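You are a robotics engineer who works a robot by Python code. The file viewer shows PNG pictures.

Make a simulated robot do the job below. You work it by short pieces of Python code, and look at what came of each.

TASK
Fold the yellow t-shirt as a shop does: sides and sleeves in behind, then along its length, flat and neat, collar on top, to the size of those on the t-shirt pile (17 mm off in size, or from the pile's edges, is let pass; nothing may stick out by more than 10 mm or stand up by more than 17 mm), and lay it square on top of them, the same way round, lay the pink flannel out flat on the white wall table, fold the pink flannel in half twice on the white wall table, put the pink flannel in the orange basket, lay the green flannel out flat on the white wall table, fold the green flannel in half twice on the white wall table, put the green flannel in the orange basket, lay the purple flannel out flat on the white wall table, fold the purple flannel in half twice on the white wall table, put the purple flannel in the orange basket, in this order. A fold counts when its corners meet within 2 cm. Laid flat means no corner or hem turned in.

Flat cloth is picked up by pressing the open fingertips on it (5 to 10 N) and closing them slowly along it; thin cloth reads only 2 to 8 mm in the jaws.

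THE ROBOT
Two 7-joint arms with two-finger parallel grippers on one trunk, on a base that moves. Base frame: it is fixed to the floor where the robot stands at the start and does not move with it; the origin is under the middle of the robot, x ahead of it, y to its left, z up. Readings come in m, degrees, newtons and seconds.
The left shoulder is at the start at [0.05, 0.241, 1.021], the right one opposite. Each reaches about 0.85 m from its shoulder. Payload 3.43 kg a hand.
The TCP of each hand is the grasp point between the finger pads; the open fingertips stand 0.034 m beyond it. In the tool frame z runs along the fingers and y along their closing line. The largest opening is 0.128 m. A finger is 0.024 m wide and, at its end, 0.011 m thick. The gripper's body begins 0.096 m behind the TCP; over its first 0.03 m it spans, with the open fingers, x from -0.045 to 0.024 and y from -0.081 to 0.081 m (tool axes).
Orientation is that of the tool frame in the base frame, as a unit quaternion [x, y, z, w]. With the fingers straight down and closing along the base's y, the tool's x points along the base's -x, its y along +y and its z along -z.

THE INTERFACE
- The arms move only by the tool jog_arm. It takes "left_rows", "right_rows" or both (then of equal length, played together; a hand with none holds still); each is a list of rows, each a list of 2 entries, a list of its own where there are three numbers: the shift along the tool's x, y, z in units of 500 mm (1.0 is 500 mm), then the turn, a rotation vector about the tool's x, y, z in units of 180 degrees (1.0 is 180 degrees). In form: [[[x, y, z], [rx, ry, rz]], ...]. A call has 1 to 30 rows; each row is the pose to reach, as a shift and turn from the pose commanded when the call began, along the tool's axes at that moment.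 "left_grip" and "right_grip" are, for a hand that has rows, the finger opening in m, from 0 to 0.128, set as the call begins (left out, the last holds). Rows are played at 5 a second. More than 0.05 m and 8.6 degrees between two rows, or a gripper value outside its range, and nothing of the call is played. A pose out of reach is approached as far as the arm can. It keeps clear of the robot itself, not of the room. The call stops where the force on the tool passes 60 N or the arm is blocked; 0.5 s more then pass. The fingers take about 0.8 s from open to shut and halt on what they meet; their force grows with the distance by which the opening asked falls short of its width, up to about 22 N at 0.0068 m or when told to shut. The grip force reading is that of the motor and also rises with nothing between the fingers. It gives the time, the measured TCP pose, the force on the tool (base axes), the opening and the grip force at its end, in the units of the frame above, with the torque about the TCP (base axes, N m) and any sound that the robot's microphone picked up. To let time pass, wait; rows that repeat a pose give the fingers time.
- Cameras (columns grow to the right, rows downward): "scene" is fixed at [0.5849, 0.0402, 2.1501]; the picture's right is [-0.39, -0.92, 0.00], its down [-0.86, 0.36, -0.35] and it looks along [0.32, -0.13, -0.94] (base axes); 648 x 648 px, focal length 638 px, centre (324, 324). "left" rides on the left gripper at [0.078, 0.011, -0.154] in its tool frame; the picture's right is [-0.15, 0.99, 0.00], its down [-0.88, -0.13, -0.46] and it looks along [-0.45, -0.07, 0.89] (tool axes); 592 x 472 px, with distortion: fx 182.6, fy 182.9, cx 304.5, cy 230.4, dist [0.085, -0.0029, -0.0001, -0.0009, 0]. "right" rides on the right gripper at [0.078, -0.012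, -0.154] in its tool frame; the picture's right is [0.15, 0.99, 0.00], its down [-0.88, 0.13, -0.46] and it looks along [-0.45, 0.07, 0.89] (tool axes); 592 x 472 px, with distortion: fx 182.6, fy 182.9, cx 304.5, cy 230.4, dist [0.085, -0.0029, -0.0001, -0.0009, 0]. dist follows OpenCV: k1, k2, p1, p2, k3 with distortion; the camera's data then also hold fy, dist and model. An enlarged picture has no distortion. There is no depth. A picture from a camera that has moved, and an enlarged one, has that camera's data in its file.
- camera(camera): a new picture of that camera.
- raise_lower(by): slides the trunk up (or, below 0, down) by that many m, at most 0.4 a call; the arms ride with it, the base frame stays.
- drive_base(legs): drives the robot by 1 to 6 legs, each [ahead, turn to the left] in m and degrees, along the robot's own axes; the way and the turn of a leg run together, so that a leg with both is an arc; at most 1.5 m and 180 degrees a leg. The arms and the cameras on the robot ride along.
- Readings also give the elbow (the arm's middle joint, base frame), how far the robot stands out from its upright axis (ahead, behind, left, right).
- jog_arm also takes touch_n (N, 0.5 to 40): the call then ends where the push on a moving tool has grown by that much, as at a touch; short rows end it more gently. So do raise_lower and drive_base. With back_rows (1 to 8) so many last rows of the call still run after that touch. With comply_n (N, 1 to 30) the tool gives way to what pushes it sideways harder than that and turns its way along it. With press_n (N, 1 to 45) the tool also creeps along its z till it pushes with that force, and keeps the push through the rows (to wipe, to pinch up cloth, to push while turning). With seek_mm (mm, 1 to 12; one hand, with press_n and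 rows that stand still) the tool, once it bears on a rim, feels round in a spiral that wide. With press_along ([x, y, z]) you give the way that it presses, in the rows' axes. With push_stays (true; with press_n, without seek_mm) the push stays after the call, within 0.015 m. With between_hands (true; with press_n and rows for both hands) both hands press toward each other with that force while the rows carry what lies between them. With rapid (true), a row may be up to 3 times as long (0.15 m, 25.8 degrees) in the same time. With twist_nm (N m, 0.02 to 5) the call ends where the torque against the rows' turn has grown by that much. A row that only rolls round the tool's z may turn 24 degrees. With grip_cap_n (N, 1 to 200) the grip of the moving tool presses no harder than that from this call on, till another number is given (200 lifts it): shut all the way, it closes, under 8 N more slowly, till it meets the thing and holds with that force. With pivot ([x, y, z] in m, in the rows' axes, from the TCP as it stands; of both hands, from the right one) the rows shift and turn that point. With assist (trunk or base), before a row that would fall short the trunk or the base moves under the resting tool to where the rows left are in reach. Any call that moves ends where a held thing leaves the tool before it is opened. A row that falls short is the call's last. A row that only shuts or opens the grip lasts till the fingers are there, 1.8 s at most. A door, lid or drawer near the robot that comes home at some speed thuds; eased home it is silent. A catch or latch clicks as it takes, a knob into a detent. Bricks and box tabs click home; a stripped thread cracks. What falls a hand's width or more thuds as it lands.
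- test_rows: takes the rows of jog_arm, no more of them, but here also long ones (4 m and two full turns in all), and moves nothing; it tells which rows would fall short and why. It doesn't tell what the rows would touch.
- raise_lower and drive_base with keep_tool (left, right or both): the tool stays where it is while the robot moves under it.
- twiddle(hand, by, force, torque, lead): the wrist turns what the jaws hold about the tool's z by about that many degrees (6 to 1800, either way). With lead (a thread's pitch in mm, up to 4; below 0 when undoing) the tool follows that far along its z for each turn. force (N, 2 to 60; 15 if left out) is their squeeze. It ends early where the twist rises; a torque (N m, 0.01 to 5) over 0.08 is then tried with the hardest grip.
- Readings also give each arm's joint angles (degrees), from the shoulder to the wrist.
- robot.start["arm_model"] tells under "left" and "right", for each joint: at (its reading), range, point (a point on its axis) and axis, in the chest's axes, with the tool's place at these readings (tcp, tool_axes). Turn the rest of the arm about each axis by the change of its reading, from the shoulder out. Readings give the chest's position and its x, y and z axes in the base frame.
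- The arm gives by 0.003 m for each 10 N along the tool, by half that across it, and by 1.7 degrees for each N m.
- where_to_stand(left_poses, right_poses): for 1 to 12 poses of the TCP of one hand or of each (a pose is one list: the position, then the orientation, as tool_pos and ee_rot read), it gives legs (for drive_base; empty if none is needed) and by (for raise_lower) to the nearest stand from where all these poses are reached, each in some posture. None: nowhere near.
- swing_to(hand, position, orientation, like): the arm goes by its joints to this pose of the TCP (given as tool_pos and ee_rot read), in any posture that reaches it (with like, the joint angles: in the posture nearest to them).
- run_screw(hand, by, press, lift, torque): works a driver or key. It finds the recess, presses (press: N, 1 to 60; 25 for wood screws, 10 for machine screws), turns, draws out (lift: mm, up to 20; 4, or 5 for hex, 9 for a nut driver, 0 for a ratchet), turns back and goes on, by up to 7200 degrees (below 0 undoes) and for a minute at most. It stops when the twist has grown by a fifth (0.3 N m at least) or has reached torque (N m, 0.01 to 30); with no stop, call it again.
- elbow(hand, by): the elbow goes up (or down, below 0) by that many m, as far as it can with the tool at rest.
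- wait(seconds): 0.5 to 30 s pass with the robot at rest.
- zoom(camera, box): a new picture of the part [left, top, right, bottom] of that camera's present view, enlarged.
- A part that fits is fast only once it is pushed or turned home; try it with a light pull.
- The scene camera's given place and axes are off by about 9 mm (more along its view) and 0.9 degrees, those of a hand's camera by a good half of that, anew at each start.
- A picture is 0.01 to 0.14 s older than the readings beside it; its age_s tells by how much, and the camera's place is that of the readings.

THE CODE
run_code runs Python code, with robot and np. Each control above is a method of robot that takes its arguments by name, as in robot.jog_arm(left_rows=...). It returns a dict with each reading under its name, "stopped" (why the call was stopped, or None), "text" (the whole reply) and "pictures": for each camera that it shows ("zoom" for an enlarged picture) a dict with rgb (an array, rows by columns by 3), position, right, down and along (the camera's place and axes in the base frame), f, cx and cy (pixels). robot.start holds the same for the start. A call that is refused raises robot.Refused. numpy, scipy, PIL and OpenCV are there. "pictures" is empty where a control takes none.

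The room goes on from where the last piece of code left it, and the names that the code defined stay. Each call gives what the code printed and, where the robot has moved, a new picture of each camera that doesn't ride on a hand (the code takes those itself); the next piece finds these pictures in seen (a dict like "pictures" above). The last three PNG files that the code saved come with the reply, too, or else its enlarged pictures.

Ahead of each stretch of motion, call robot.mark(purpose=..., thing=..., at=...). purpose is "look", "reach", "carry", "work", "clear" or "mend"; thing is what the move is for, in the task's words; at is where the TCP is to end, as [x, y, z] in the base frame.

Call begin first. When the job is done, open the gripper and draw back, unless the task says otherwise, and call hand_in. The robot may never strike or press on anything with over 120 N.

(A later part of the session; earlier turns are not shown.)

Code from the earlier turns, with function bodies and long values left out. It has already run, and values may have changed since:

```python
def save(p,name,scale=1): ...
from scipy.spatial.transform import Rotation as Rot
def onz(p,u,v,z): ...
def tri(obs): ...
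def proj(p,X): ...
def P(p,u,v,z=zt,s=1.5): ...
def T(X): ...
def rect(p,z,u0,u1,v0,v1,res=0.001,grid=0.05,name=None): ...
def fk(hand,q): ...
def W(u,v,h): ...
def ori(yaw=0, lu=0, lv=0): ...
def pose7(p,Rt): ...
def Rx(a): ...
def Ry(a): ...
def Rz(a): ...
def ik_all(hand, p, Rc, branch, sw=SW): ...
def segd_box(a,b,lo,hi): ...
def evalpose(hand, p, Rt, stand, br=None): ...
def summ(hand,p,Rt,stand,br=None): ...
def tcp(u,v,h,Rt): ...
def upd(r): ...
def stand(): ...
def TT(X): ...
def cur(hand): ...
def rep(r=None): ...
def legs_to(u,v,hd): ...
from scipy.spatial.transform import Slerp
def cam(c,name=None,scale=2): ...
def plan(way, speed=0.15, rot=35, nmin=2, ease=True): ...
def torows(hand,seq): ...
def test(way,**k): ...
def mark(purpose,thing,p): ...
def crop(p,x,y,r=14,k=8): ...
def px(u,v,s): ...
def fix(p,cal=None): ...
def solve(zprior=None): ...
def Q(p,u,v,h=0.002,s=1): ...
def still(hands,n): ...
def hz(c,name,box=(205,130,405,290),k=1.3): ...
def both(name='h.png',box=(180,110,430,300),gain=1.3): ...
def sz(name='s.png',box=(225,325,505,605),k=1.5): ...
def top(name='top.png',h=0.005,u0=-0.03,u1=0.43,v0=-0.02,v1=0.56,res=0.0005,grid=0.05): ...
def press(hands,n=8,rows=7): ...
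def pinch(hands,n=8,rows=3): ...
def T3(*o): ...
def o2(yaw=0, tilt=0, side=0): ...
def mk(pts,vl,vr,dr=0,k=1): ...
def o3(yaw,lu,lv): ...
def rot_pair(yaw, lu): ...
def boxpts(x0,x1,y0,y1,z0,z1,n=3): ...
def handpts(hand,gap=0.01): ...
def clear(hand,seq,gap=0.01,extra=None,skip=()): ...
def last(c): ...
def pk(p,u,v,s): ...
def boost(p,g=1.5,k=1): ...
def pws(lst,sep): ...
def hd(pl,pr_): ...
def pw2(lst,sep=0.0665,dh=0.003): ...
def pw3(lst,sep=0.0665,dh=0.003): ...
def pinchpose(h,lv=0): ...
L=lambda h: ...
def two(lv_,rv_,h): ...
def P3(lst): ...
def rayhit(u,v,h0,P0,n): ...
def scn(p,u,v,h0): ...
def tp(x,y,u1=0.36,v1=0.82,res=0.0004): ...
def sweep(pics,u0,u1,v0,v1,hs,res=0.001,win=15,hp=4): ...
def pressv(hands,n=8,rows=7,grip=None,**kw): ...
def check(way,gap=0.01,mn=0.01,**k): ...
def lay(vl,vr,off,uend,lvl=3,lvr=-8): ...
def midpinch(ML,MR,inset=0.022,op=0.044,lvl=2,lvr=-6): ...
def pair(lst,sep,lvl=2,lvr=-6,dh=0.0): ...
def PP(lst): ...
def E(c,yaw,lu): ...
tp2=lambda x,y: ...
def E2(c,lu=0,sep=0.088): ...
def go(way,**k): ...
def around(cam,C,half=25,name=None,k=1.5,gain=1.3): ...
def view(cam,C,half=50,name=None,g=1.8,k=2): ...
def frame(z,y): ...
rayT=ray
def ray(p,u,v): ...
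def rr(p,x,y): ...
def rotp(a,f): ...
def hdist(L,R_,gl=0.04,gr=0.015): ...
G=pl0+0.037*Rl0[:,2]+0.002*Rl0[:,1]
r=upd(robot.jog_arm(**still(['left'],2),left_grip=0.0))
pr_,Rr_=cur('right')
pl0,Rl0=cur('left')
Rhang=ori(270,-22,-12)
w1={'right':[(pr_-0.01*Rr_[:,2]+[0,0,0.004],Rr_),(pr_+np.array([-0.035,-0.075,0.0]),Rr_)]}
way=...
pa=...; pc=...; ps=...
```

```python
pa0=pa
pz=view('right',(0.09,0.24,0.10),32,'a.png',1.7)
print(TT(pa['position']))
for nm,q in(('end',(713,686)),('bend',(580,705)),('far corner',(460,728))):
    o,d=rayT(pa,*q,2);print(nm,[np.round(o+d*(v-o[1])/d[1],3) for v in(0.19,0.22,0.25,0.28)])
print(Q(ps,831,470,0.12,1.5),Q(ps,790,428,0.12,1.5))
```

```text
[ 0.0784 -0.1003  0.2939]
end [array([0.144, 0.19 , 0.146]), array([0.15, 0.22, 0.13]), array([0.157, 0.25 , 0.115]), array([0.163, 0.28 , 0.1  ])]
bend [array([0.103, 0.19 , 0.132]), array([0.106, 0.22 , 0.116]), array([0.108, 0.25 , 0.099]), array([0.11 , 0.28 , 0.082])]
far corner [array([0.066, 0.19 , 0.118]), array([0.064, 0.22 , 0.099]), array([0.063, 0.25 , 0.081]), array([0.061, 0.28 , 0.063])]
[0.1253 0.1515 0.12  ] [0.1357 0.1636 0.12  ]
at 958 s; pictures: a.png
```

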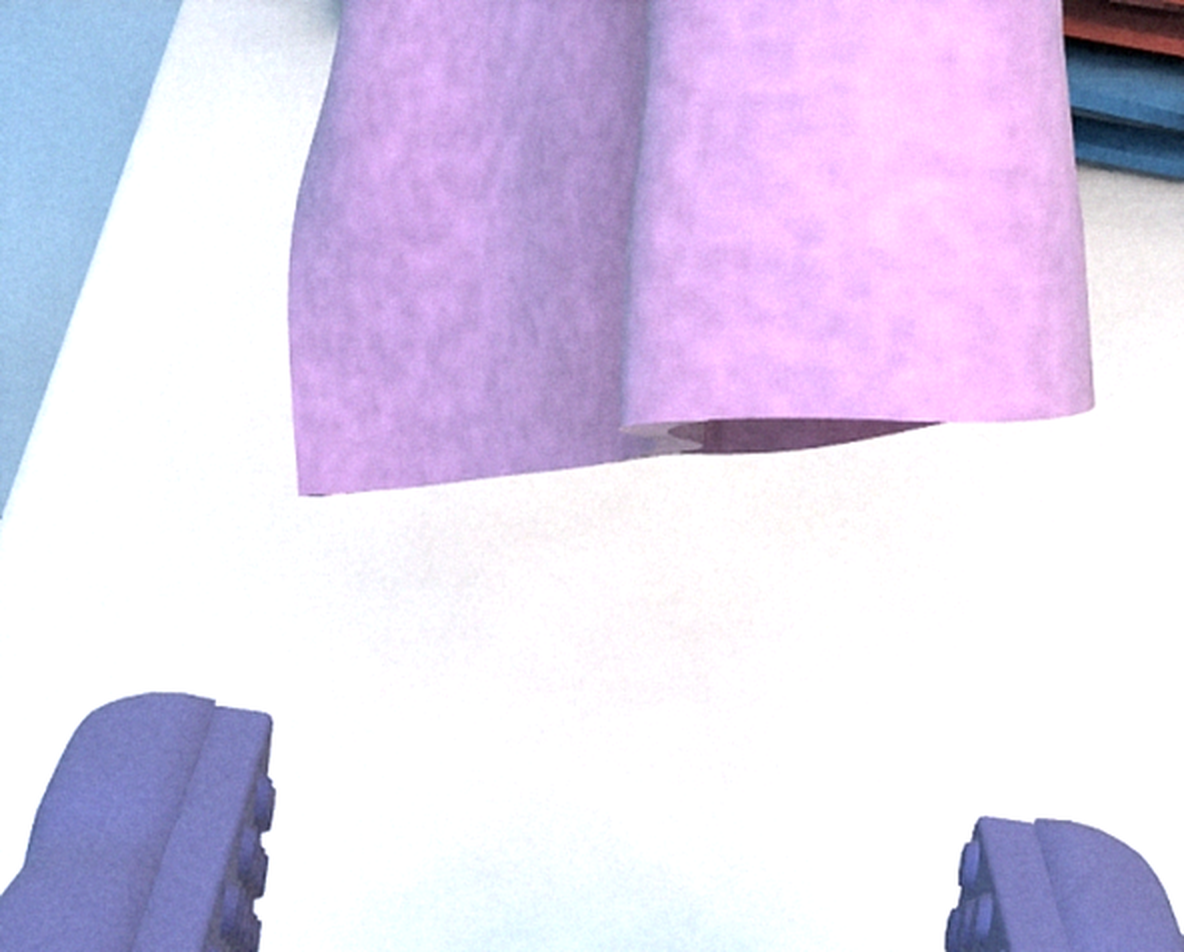

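```python
way={'left':[((0.17,0.28,0.33),Rz(np.radians(-65))@Rhang)],'right':[((0.09,0.09,0.175),o2(-90,75))]}
if check(way,0.04):
    mark('mend','pink flannel',(0.17,0.28,0.33))
    go(way,speed=0.08,rot=30,hold=4)
    C=(0.10,0.21,0.17)
    pa=view('right',C,55,'a.png',1.5);ps=view('scene',C,50,'b.png',1.2)
```

```text
left {}
right {}
hands 0.223 11 of 12
12 rows; every row is in reach
stopped: None t 961.7 {'left_mean force': [1.92, 2.33, 1.47], 'right_mean force': [1.08, -0.21, 1.78], "left joints allow a turn about the tool's z of": [80.0, -270.0], "right joints allow a turn about the tool's z of": [310.0, -110.0], 'stops so far': 1}
stand [-0.341  0.127  0.4    1.145] out [0.53, 0.28, 0.52, 0.54]
left tip [0.1698 0.2797 0.3289] z [ 0.34 -0.24 -0.91] x [0.85 0.49 0.19] gap 0.0052 gf 22.5 F [0.7 3.5 1.4] el [-0.08  0.58  0.47] q [110  46 -81 102  99 -86 -93]
right tip [0.0898 0.0899 0.175 ] z [ 0.    0.97 -0.26] x [-0.    0.26  0.97] gap 0.0403 gf 0.0 F [0.9 0.2 1.6] el [-0.16 -0.34  0.22] q [ 33  50 -41 104 -55  56 -71]
at 962 s; pictures: scene, a.png, b.png
```

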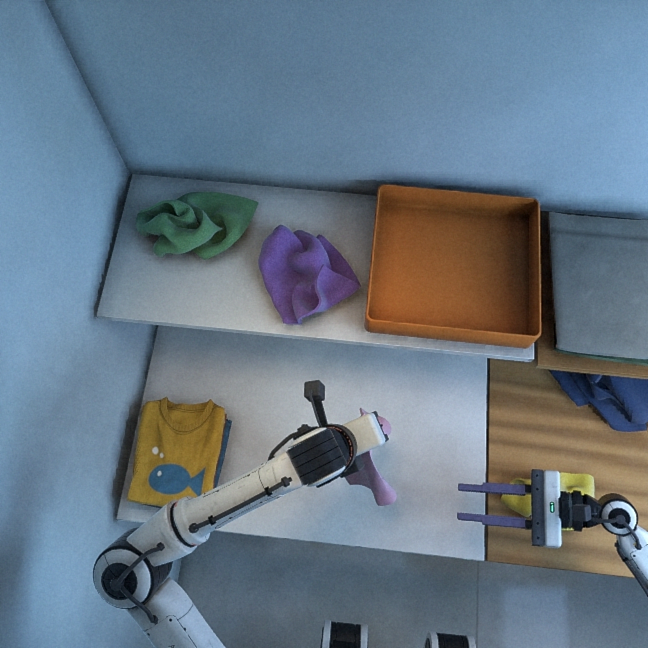

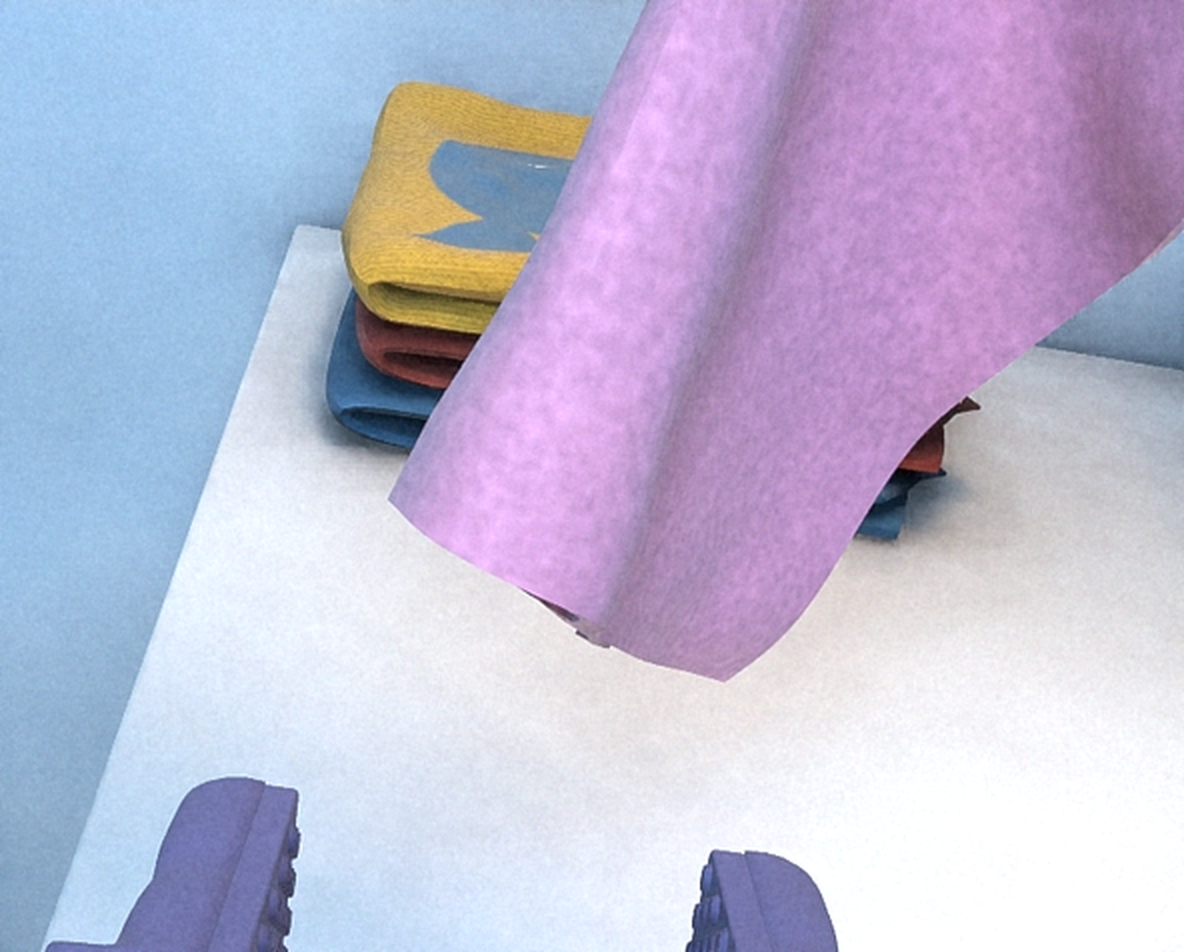

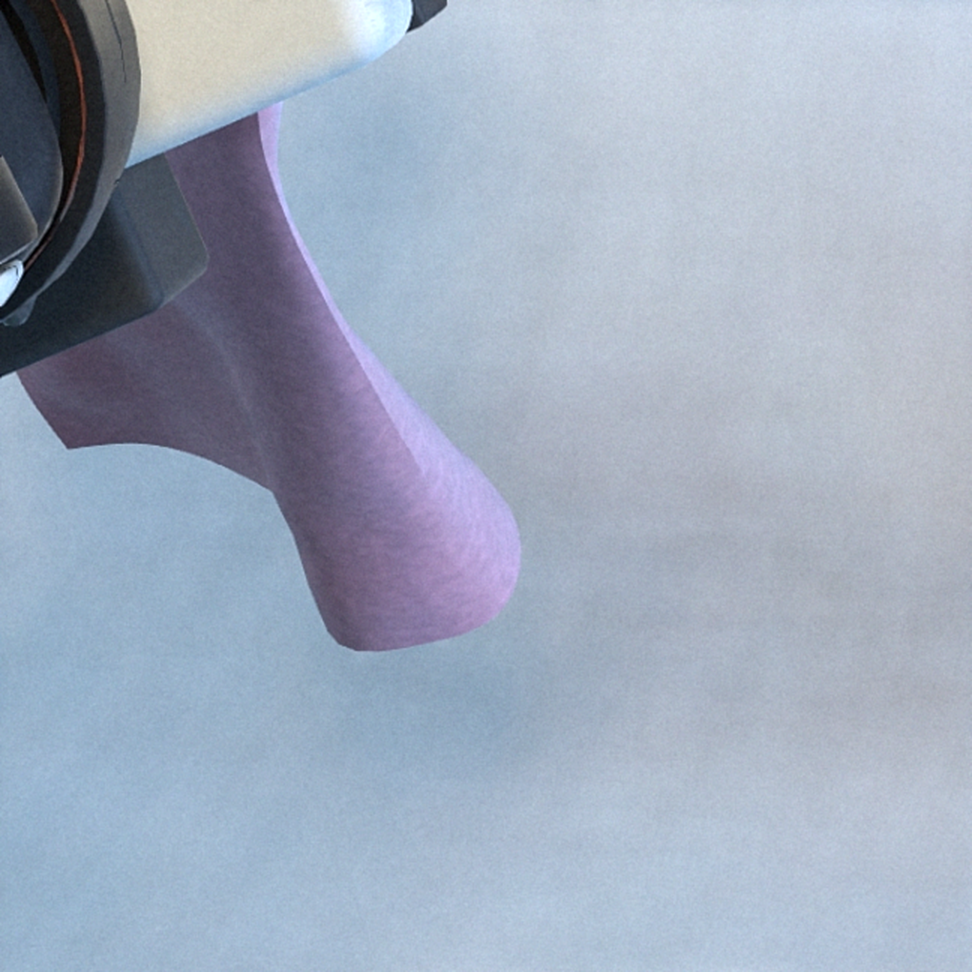

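```python
hem=np.array([(390,498),(420,530),(470,563),(520,588),(560,606),(600,627),(650,660),(725,681)],float)
def best(ps_,q,s,pa_,poly,s2=2):
    out=[]
    for a,b_ in zip(poly[:-1],poly[1:]):
        for t in np.linspace(0,1,8):
            c=a+t*(b_-a);X,e=T3(pk(ps_,*q,s),pk(pa_,*c,s2));out.append((e[0],c,X))
    return min(out,key=lambda z:z[0])
for q in((370,651),(440,638),(490,620),(515,585),(520,550)): print(q,best(ps,q,1.5,pa,hem))
print('bottom corner',T3(pk(ps,68,448,1.5),pk(pa,590,642,2)))
o,d=rayT(pa,725,681,2);print([np.round(o+d*(v-o[1])/d[1],3) for v in(0.25,0.27,0.29)])
```

```text
(370, 651) (0.0001, array([394.2857, 502.5714]), array([0.0699, 0.2296, 0.1516]))
(440, 638) (0.0001, array([411.4286, 520.8571]), array([0.0733, 0.2166, 0.1554]))
(490, 620) (0.0002, array([434.2857, 539.4286]), array([0.0774, 0.2074, 0.1575]))
(515, 585) (0.0003, array([477.1429, 566.5714]), array([0.0845, 0.203 , 0.1565]))
(520, 550) (0.0001, array([525.7143, 590.5714]), array([0.0918, 0.2022, 0.1541]))
bottom corner (array([0.1096, 0.2899, 0.0984]), [0.0008, 0.0008])
[array([0.133, 0.25 , 0.117]), array([0.136, 0.27 , 0.106]), array([0.139, 0.29 , 0.094])]
at 962 s; pictures: none, as the robot has not moved
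```

```python
Rr=o2(-136,64);zg=Rr[:,2];print(zg)
G=np.array([0.0774,0.2074,0.1575])+0.02*np.array([0.42,0.36,0.83])+0.015*zg
way={'right':[(G-0.05*zg,Rr),(G,Rr)]}
if check(way,0.05):
    mark('mend','pink flannel',G)
    go(way,speed=[0.12,0.05],grip={'right':0.05},hold=1)
    pa=hz('right',None,(230,140,370,252));boost(pa,1.5,2).save('a.png');ps=view('scene',G,40,'b.png',1.2)
```

```text
[ 0.6465  0.6244 -0.4384]
right {}
hands 0.16 10 of 11
11 rows; every row is in reach
stopped: None t 967.1 {"right joints allow a turn about the tool's z of": [230.0, -150.0], 'stops so far': 1}
stand [-0.341  0.127  0.4    1.144] out [0.53, 0.28, 0.52, 0.42]
left tip [0.1698 0.2798 0.3289] z [ 0.34 -0.24 -0.91] x [0.85 0.49 0.19] gap 0.0052 gf 21.9 F [0.8 3.1 1.9] el [-0.08  0.58  0.47] q [110  46 -81 102  99 -86 -93]
right tip [0.0952 0.2237 0.1663] z [ 0.64  0.63 -0.44] x [0.31 0.31 0.9 ] gap 0.0502 gf 0.0 F [-0.3  2.   0.2] el [ 0.   -0.22  0.37] q [  88   25 -112  132    5  -62  -86]
at 968 s; pictures: scene, a.png, b.png
```

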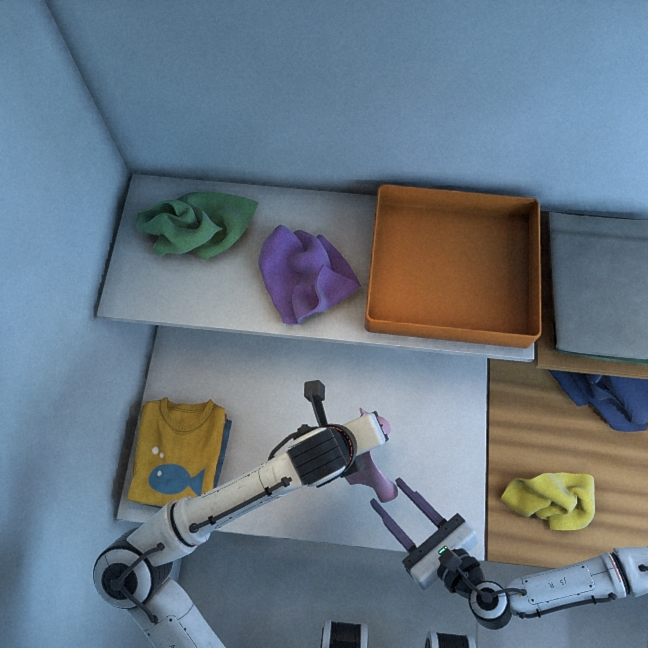

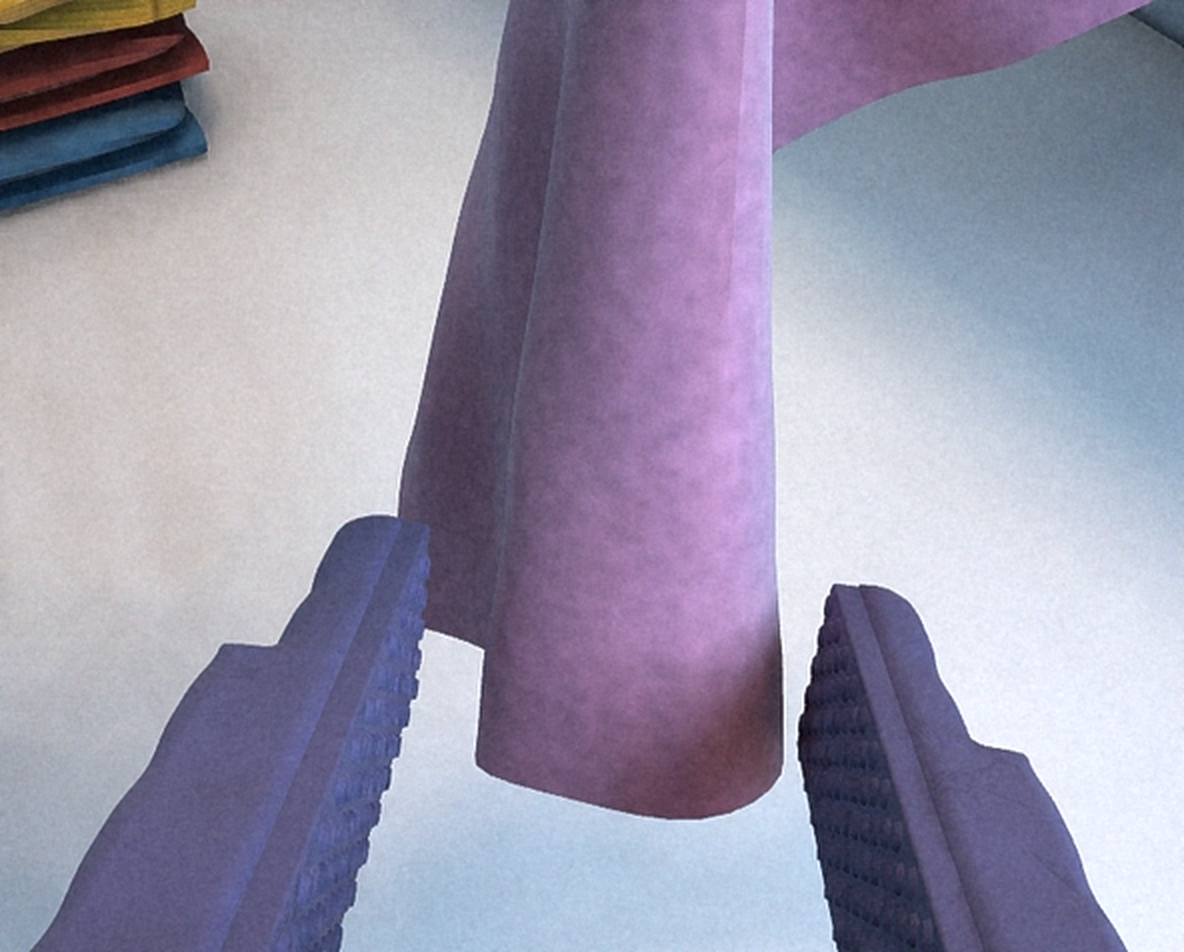

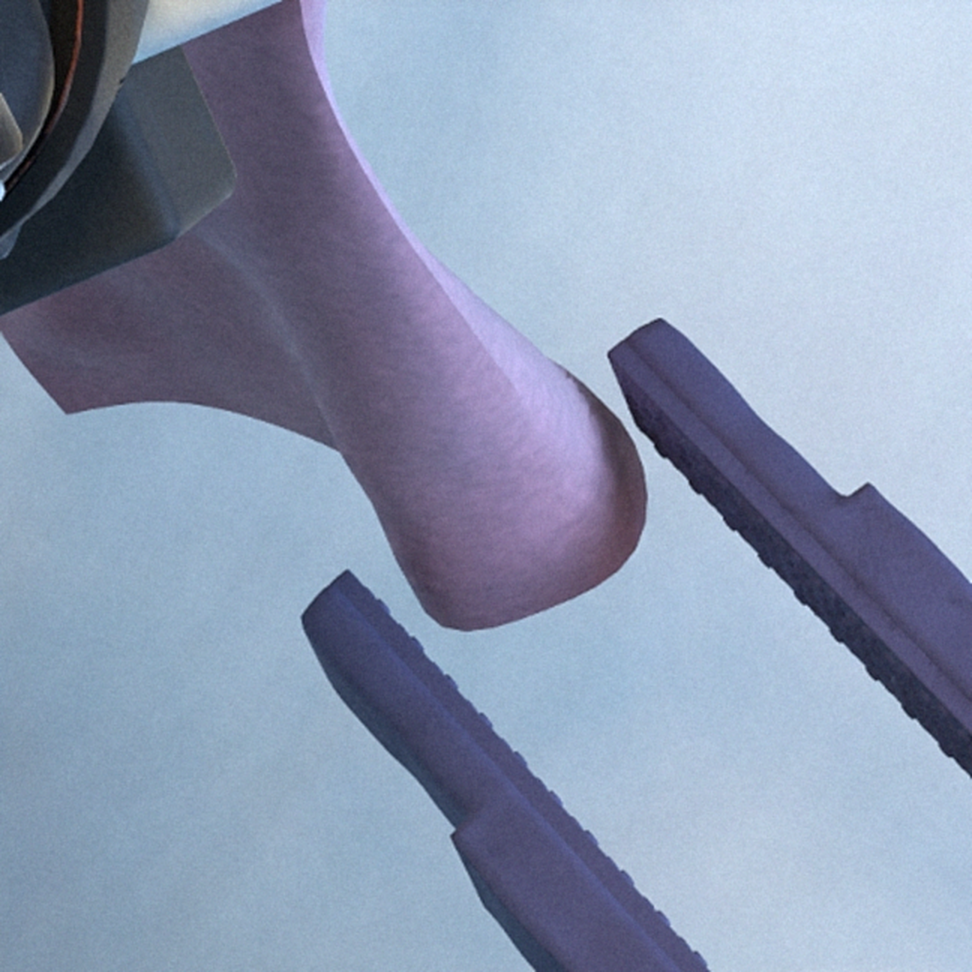

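```python
pr_,Rr_=cur('right')
go({'right':[(pr_+0.003*Rr_[:,2]+0.002*Rr_[:,1],Rr_)]},speed=0.03,quiet=True)
r=upd(robot.jog_arm(**still(['right'],2),right_grip=0.0));rep(r)
pa=hz('right',None,(230,140,370,252));boost(pa,1.5,2).save('a.png')
print(np.linalg.norm(cur('left')[0]-cur('right')[0]))
```

```text
stopped: None t 970.3 {'left_mean force': [3.2, 1.55, 2.09], 'right_mean force': [0.99, 2.61, -0.66], "right joints allow a turn about the tool's z of": [230.0, -150.0], 'stops so far': 1}
stand [-0.341  0.127  0.4    1.144] out [0.53, 0.28, 0.52, 0.42]
left tip [0.1698 0.2798 0.329 ] z [ 0.34 -0.24 -0.91] x [0.85 0.49 0.19] gap 0.0052 gf 22.1 F [1.9 2.8 2.1] el [-0.08  0.58  0.47] q [110  46 -81 102  99 -86 -93]
right tip [0.098  0.224  0.1653] z [ 0.64  0.63 -0.44] x [0.31 0.31 0.9 ] gap 0.0119 gf 21.7 F [-0.9  2.5 -0.7] el [ 0.   -0.22  0.37] q [  88   25 -112  131    5  -61  -86]
0.18727191904342483
at 971 s; pictures: scene, a.png
```

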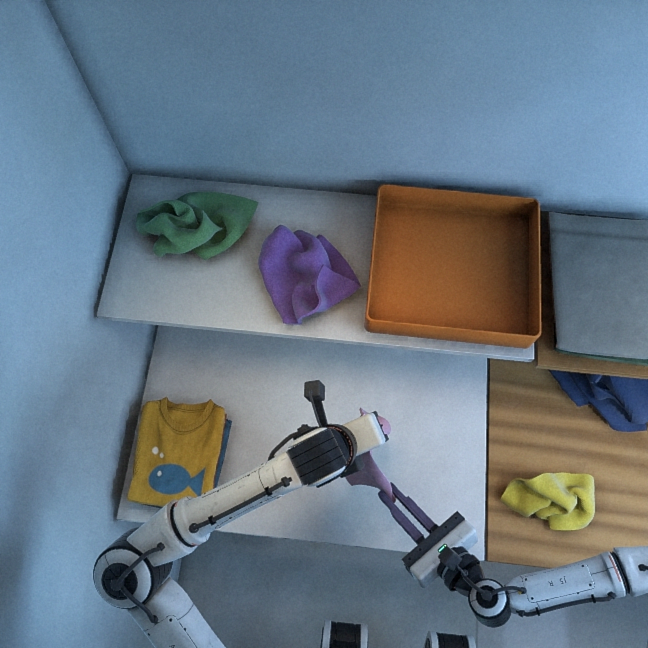

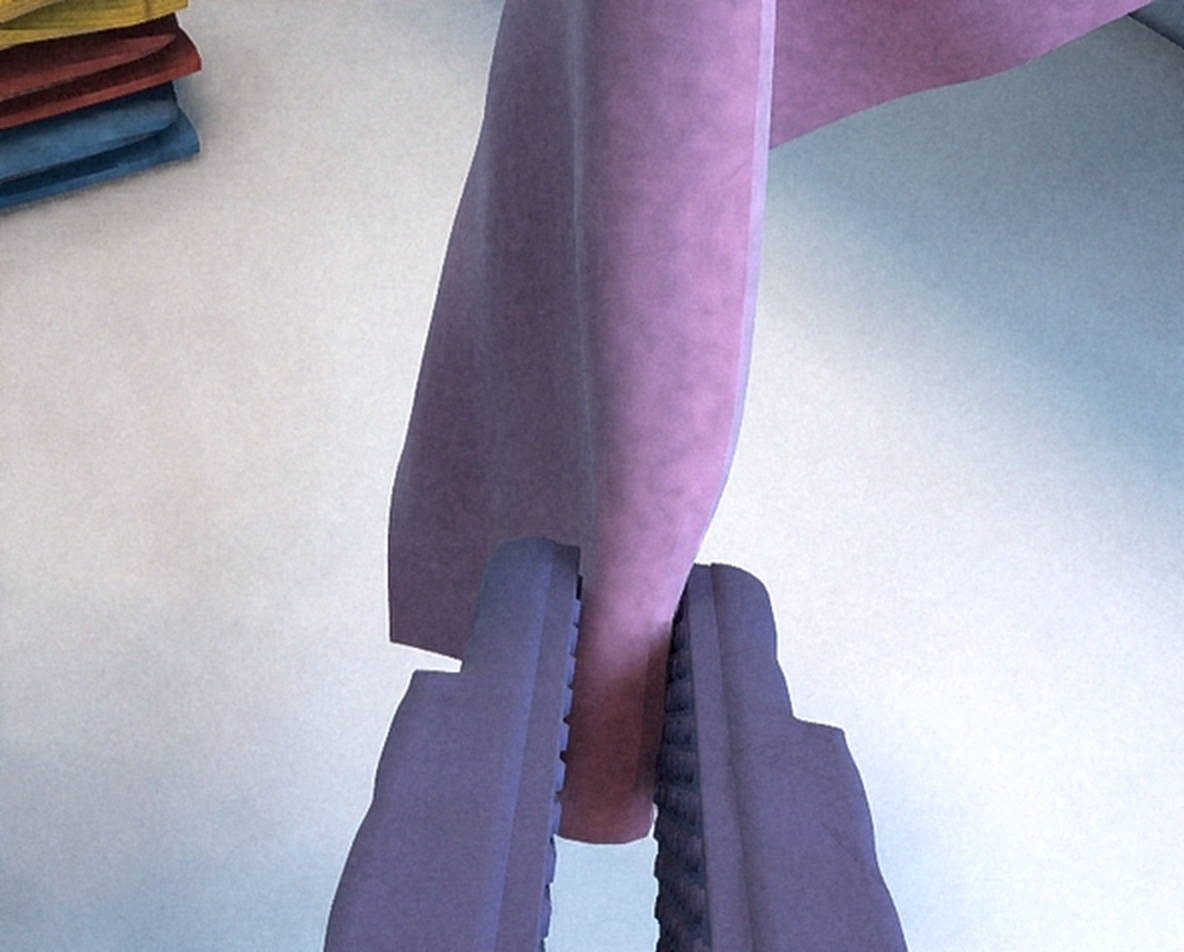

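```python
pr_,Rr_=cur('right')
go({'right':[(pr_-0.002*Rr_[:,2],Rr_),(pr_-0.022*Rr_[:,2],Rr_)]},speed=[0.004,0.04],grip={'right':0.04},hold=2,quiet=True)
pa=hz('right',None,(230,140,370,252));boost(pa,1.5,2).save('a.png');ps=view('scene',G,40,'b.png',1.2)
pc=hz('left',None,(150,100,450,340));boost(pc,1.4,2).save('c.png')
```

```text
at 973 s; pictures: scene, a.png, b.png, c.png
```

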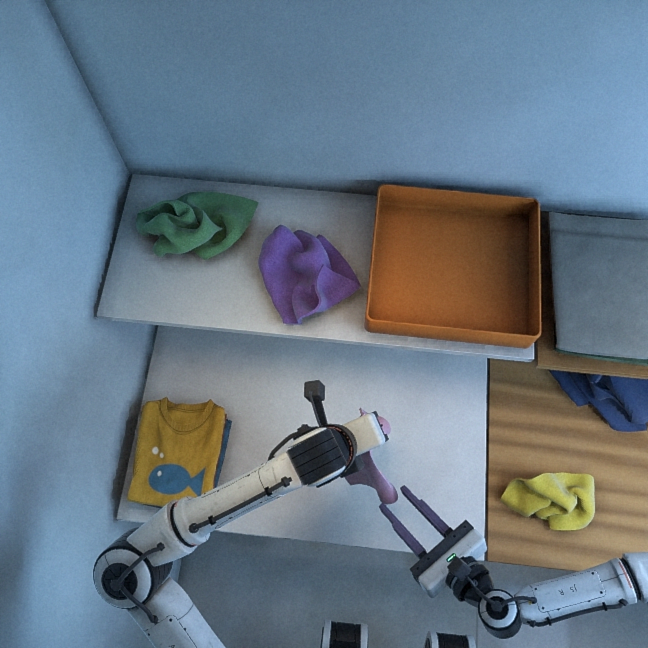

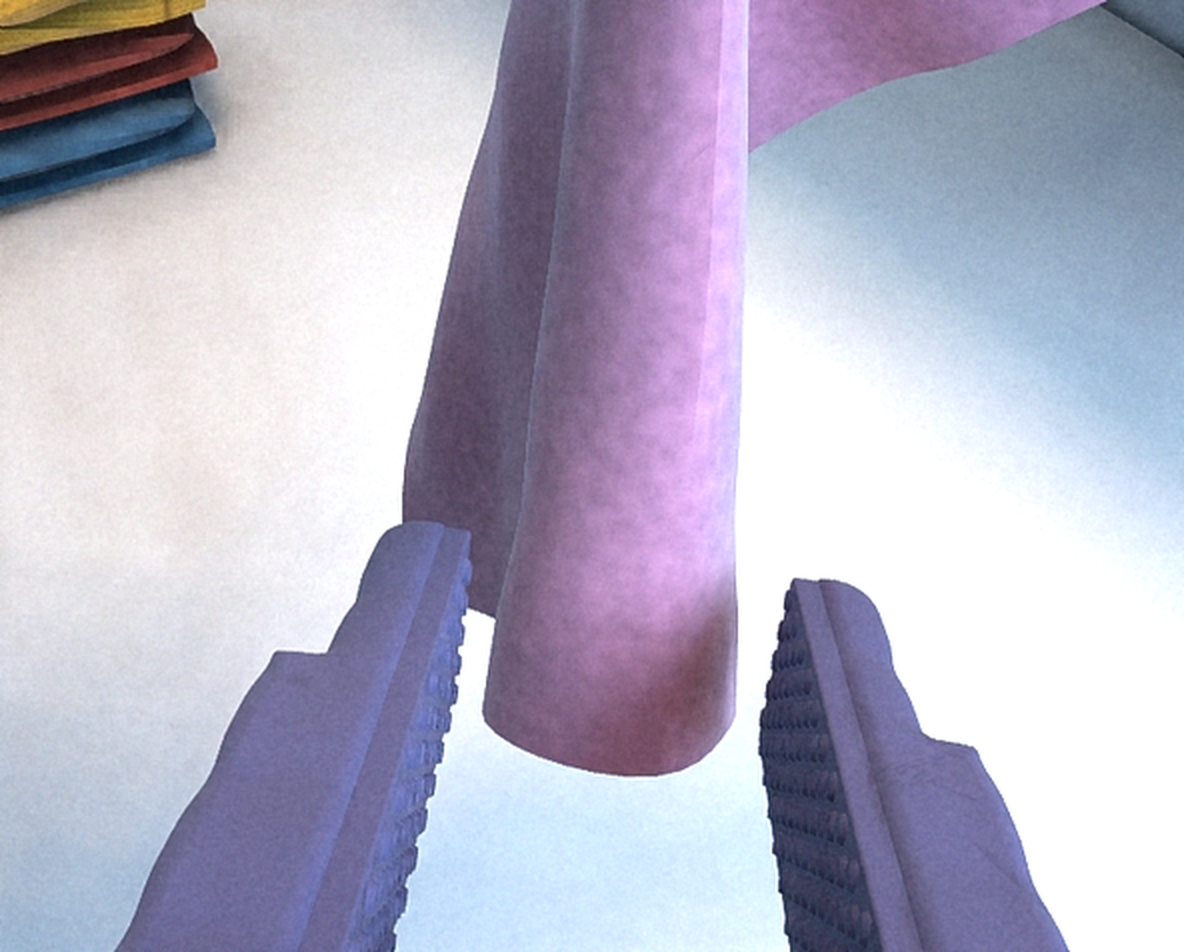

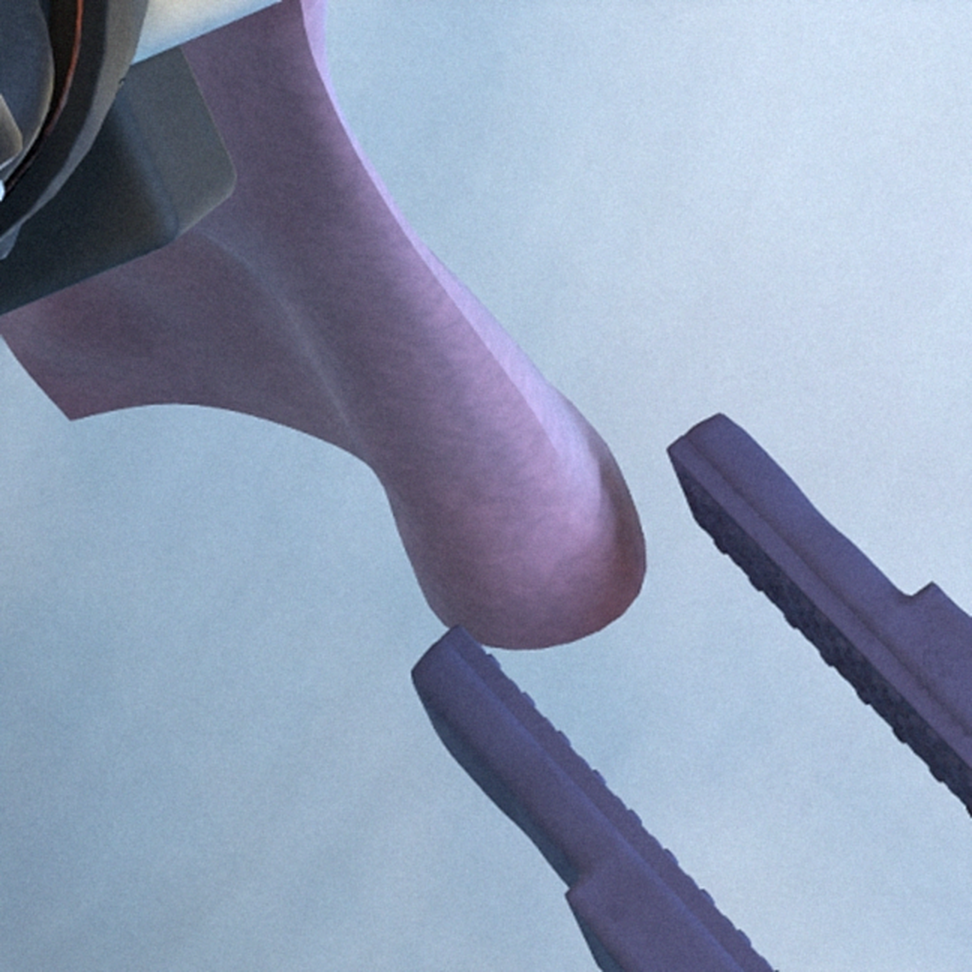

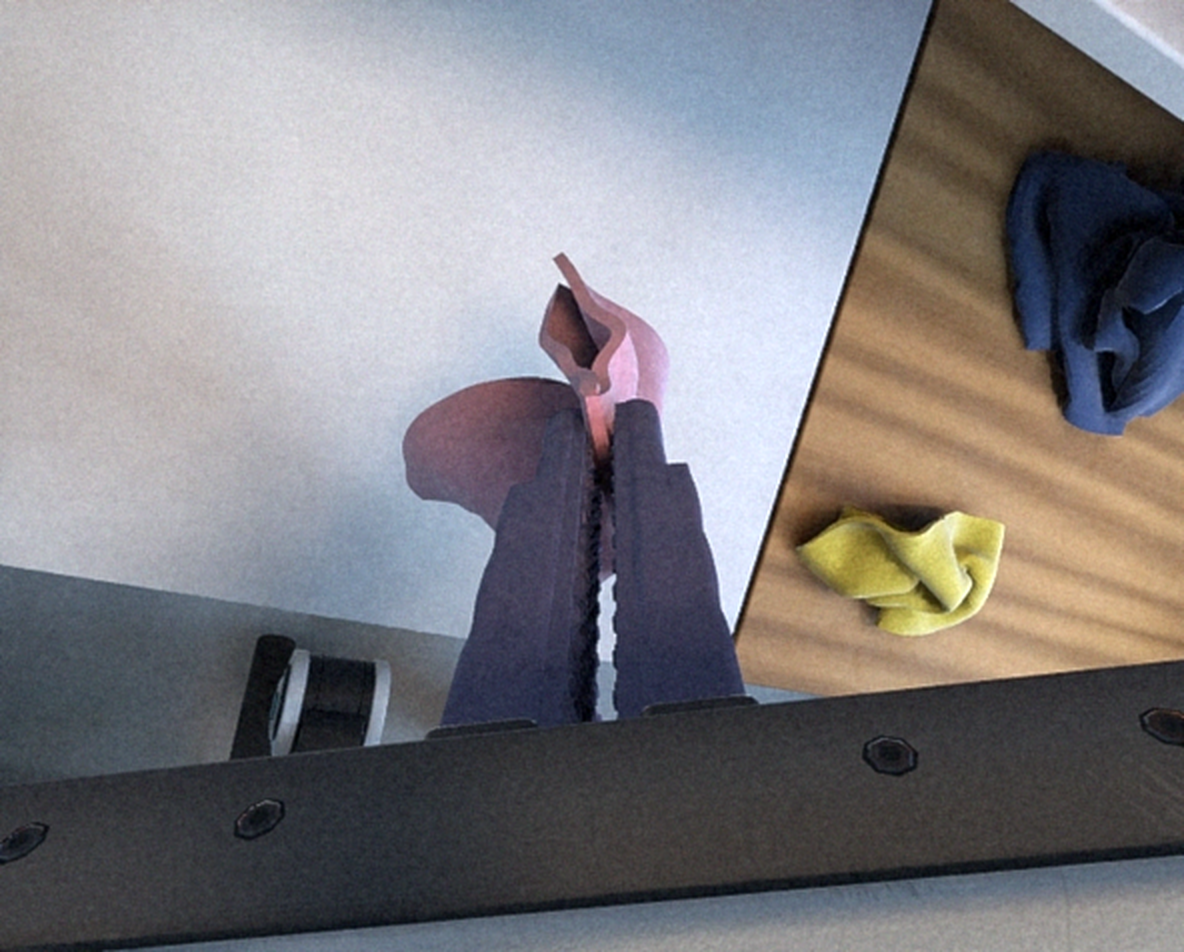

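```python
pl0,Rl0=cur('left');pr_,Rr_=cur('right')
way={'left':[(pl0+[0,0,0.02],Rl0),(pl0+[-0.01,0,0.11],Rl0)],'right':[(pr_+[-0.015,-0.02,-0.01],Rr_),((0.09,0.20,0.085),o2(-118,92))]}
if check(way,0.04):
    mark('look','pink flannel',(0.09,0.2,0.085))
    go(way,speed=0.1,hold=3)
    pa=view('right',(0.09,0.24,0.25),65,'a.png',1.6);ps=view('scene',(0.09,0.24,0.25),40,'b.png',1.2)
```

```text
left {}
right {'table': (0.024, 'wrist', 7)}
hands 0.178 0 of 8
8 rows; every row is in reach
stopped: None t 975.6 {'left_mean force': [2.52, 0.4, 0.02], 'right_mean force': [-0.06, 1.73, 0.87], "left joints allow a turn about the tool's z of": [70.0, -290.0], "right joints allow a turn about the tool's z of": [200.0, -190.0], 'stops so far': 1}
stand [-0.341  0.127  0.4    1.145] out [0.52, 0.28, 0.49, 0.49]
left tip [0.1598 0.2796 0.4392] z [ 0.34 -0.24 -0.91] x [0.85 0.49 0.19] gap 0.0052 gf 21.7 F [2.3 1.5 0.1] el [-0.08  0.55  0.52] q [120  39 -76  88 106 -99 -97]
right tip [0.0896 0.1999 0.0847] z [0.47 0.88 0.03] x [-0.01 -0.03  1.  ] gap 0.0398 gf 0.0 F [-1.1  1.5  0.2] el [-0.08 -0.29  0.24] q [  57   38 -113  104  -95  -39  -31]
at 976 s; pictures: scene, a.png, b.png
```

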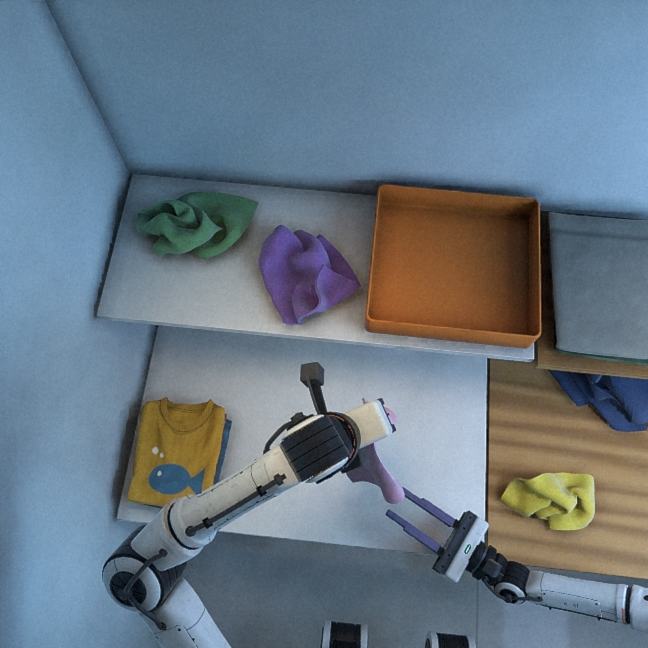

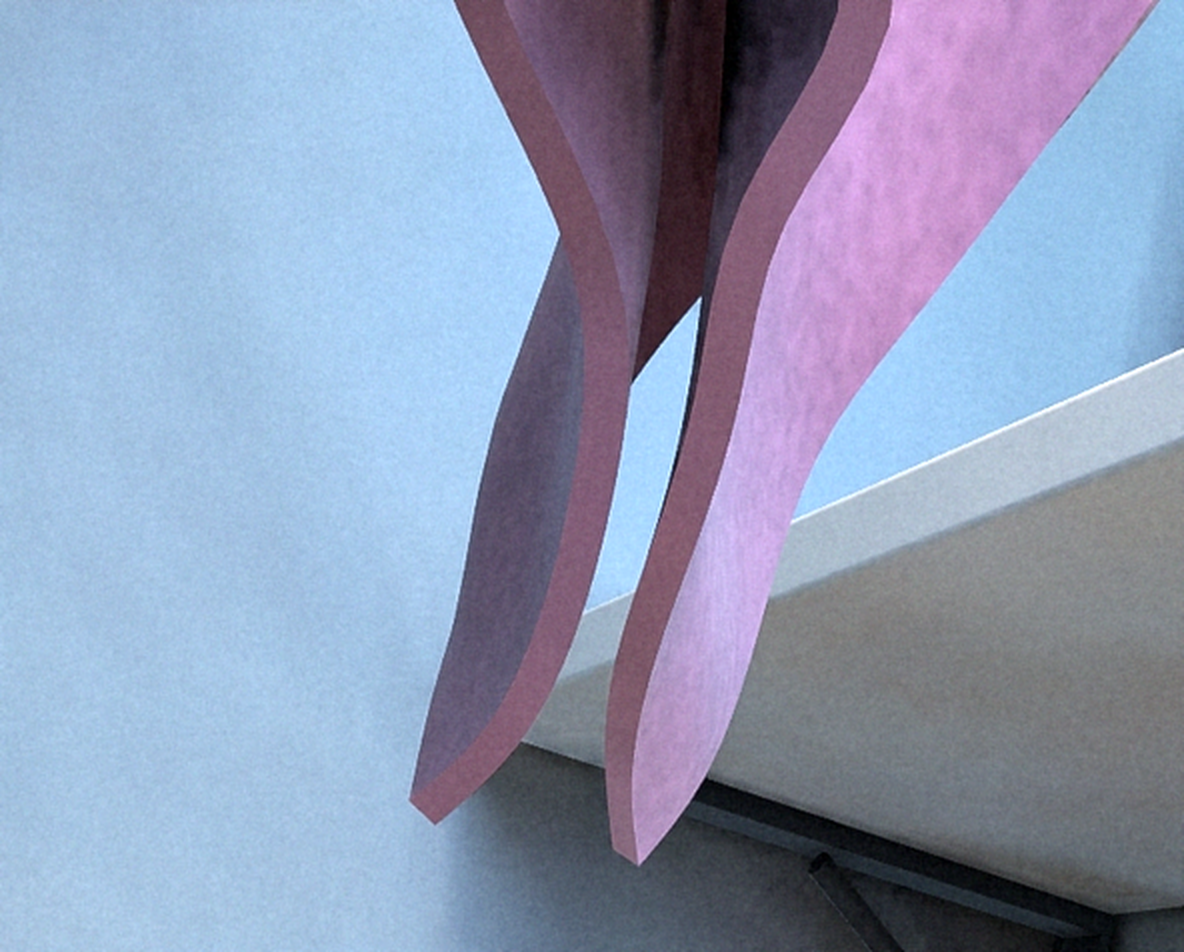

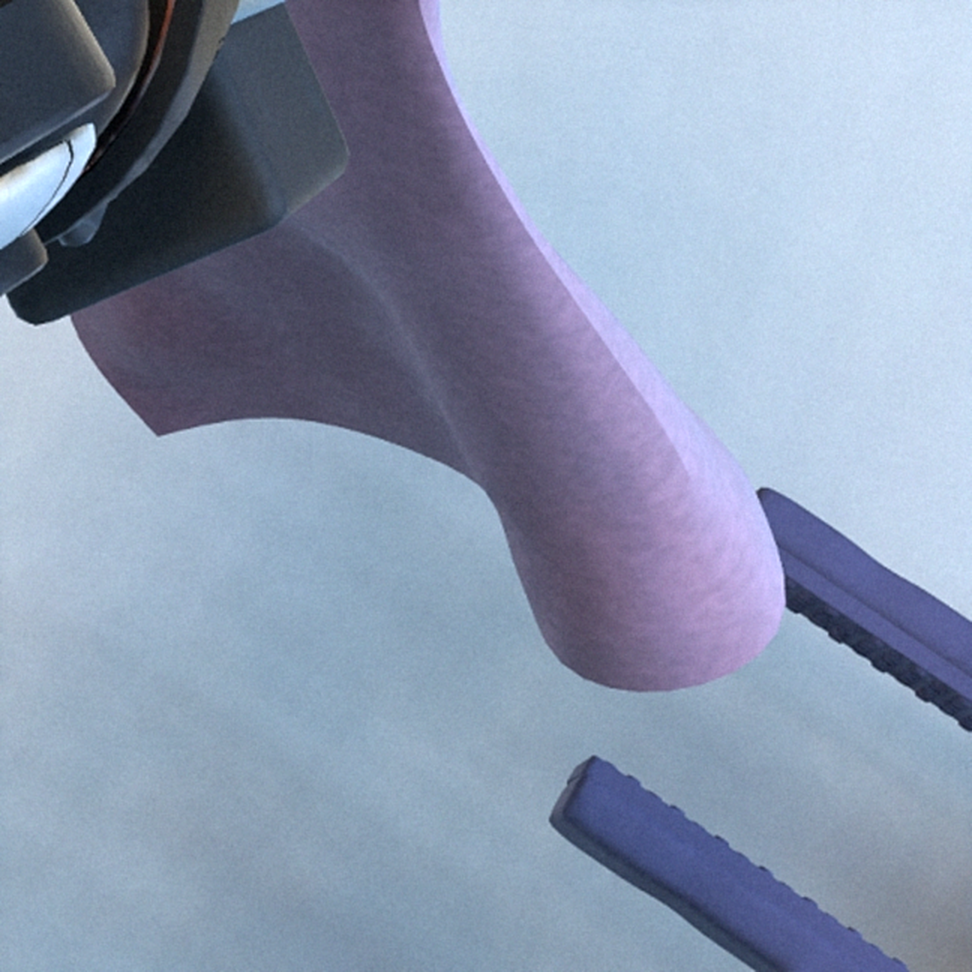

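```python
pa=hz('right',None,(170,0,400,150));boost(pa,1.8,2).save('a.png');print(pa['rgb'].shape)
```

```text
(476, 592, 3)
at 976 s; pictures: a.png
```

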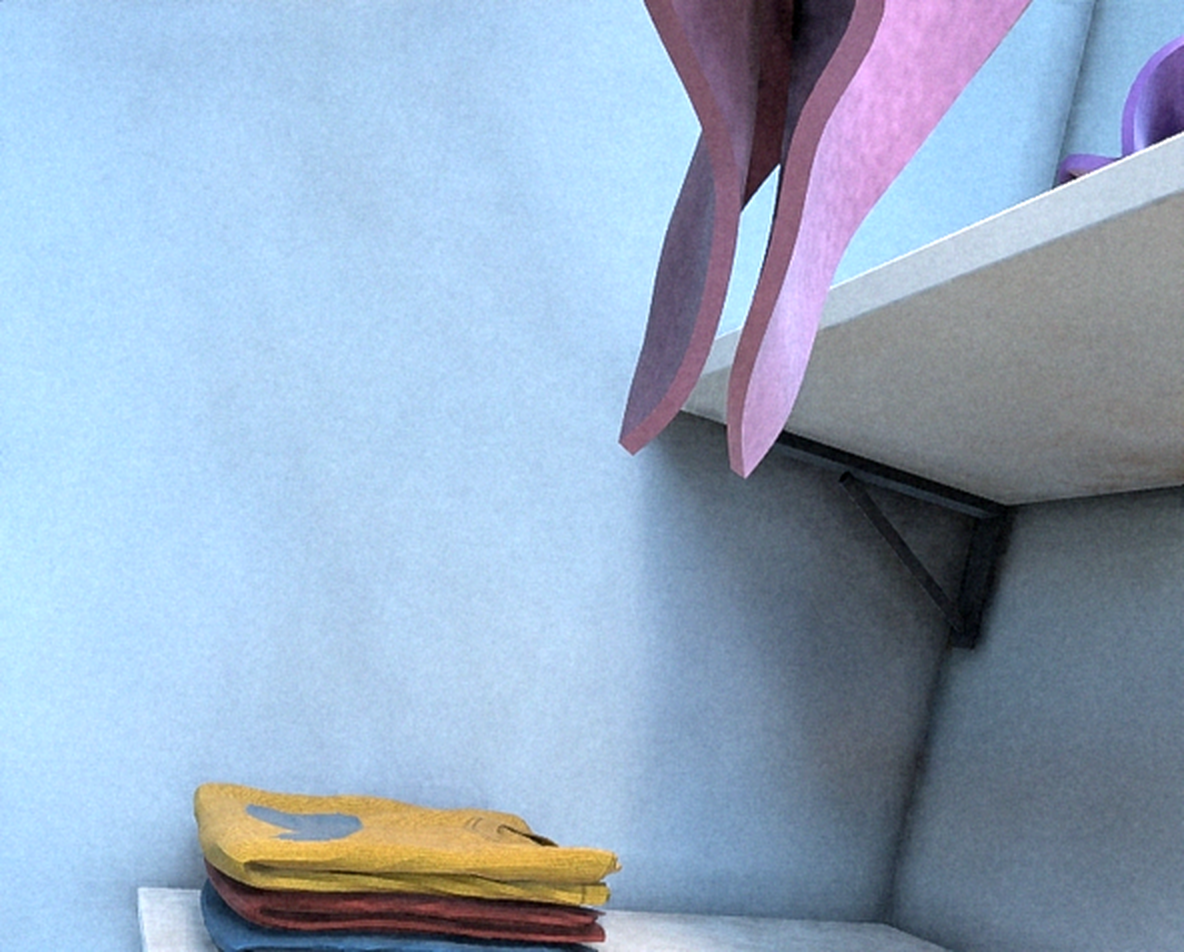

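```python
Rr=o2(-136,64);zg=Rr[:,2];G2=np.array([0.098,0.224,0.1653])-0.007*zg
way={'left':[(pl0+[0,0,0.02],Rl0),(pl0,Rl0),(pl0,Rl0)],'right':[((0.06,0.17,0.15),o2(-128,74)),(G2-0.04*zg,Rr),(G2,Rr)]}
if check(way,0.046):
    mark('mend','pink flannel',G2)
    go(way,speed=[0.12,0.08,0.04],grip={'right':0.046},hold=1,quiet=True)
    ps=view('scene',G2,40,'b.png',1.2)
    r=upd(robot.jog_arm(**still(['right'],8),right_grip=0.0));rep(r)
    pa=hz('right',None,(230,140,370,252));boost(pa,1.5,2).save('a.png')
```

```text
left {}
right {'table': (0.038, 'wrist', 0)}
hands 0.162 7 of 9
9 rows; every row is in reach
stopped: None t 981.5 {'left_mean force': [2.63, 1.1, 2.65], 'right_mean force': [-0.51, 2.59, 1.15], "right joints allow a turn about the tool's z of": [230.0, -150.0], 'stops so far': 1}
stand [-0.341  0.127  0.4    1.145] out [0.53, 0.28, 0.52, 0.43]
left tip [0.1696 0.2806 0.3287] z [ 0.34 -0.24 -0.91] x [0.85 0.49 0.19] gap 0.0052 gf 21.2 F [1.8 2.3 2.6] el [-0.08  0.58  0.47] q [109  46 -80 102  99 -87 -93]
right tip [0.0934 0.2191 0.1678] z [ 0.65  0.63 -0.44] x [0.32 0.3  0.9 ] gap 0.0067 gf 22.1 F [-1.5  2.   0.5] el [-0.   -0.23  0.36] q [  86   26 -110  132    5  -62  -88]
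at 982 s; pictures: scene, b.png, a.png
```

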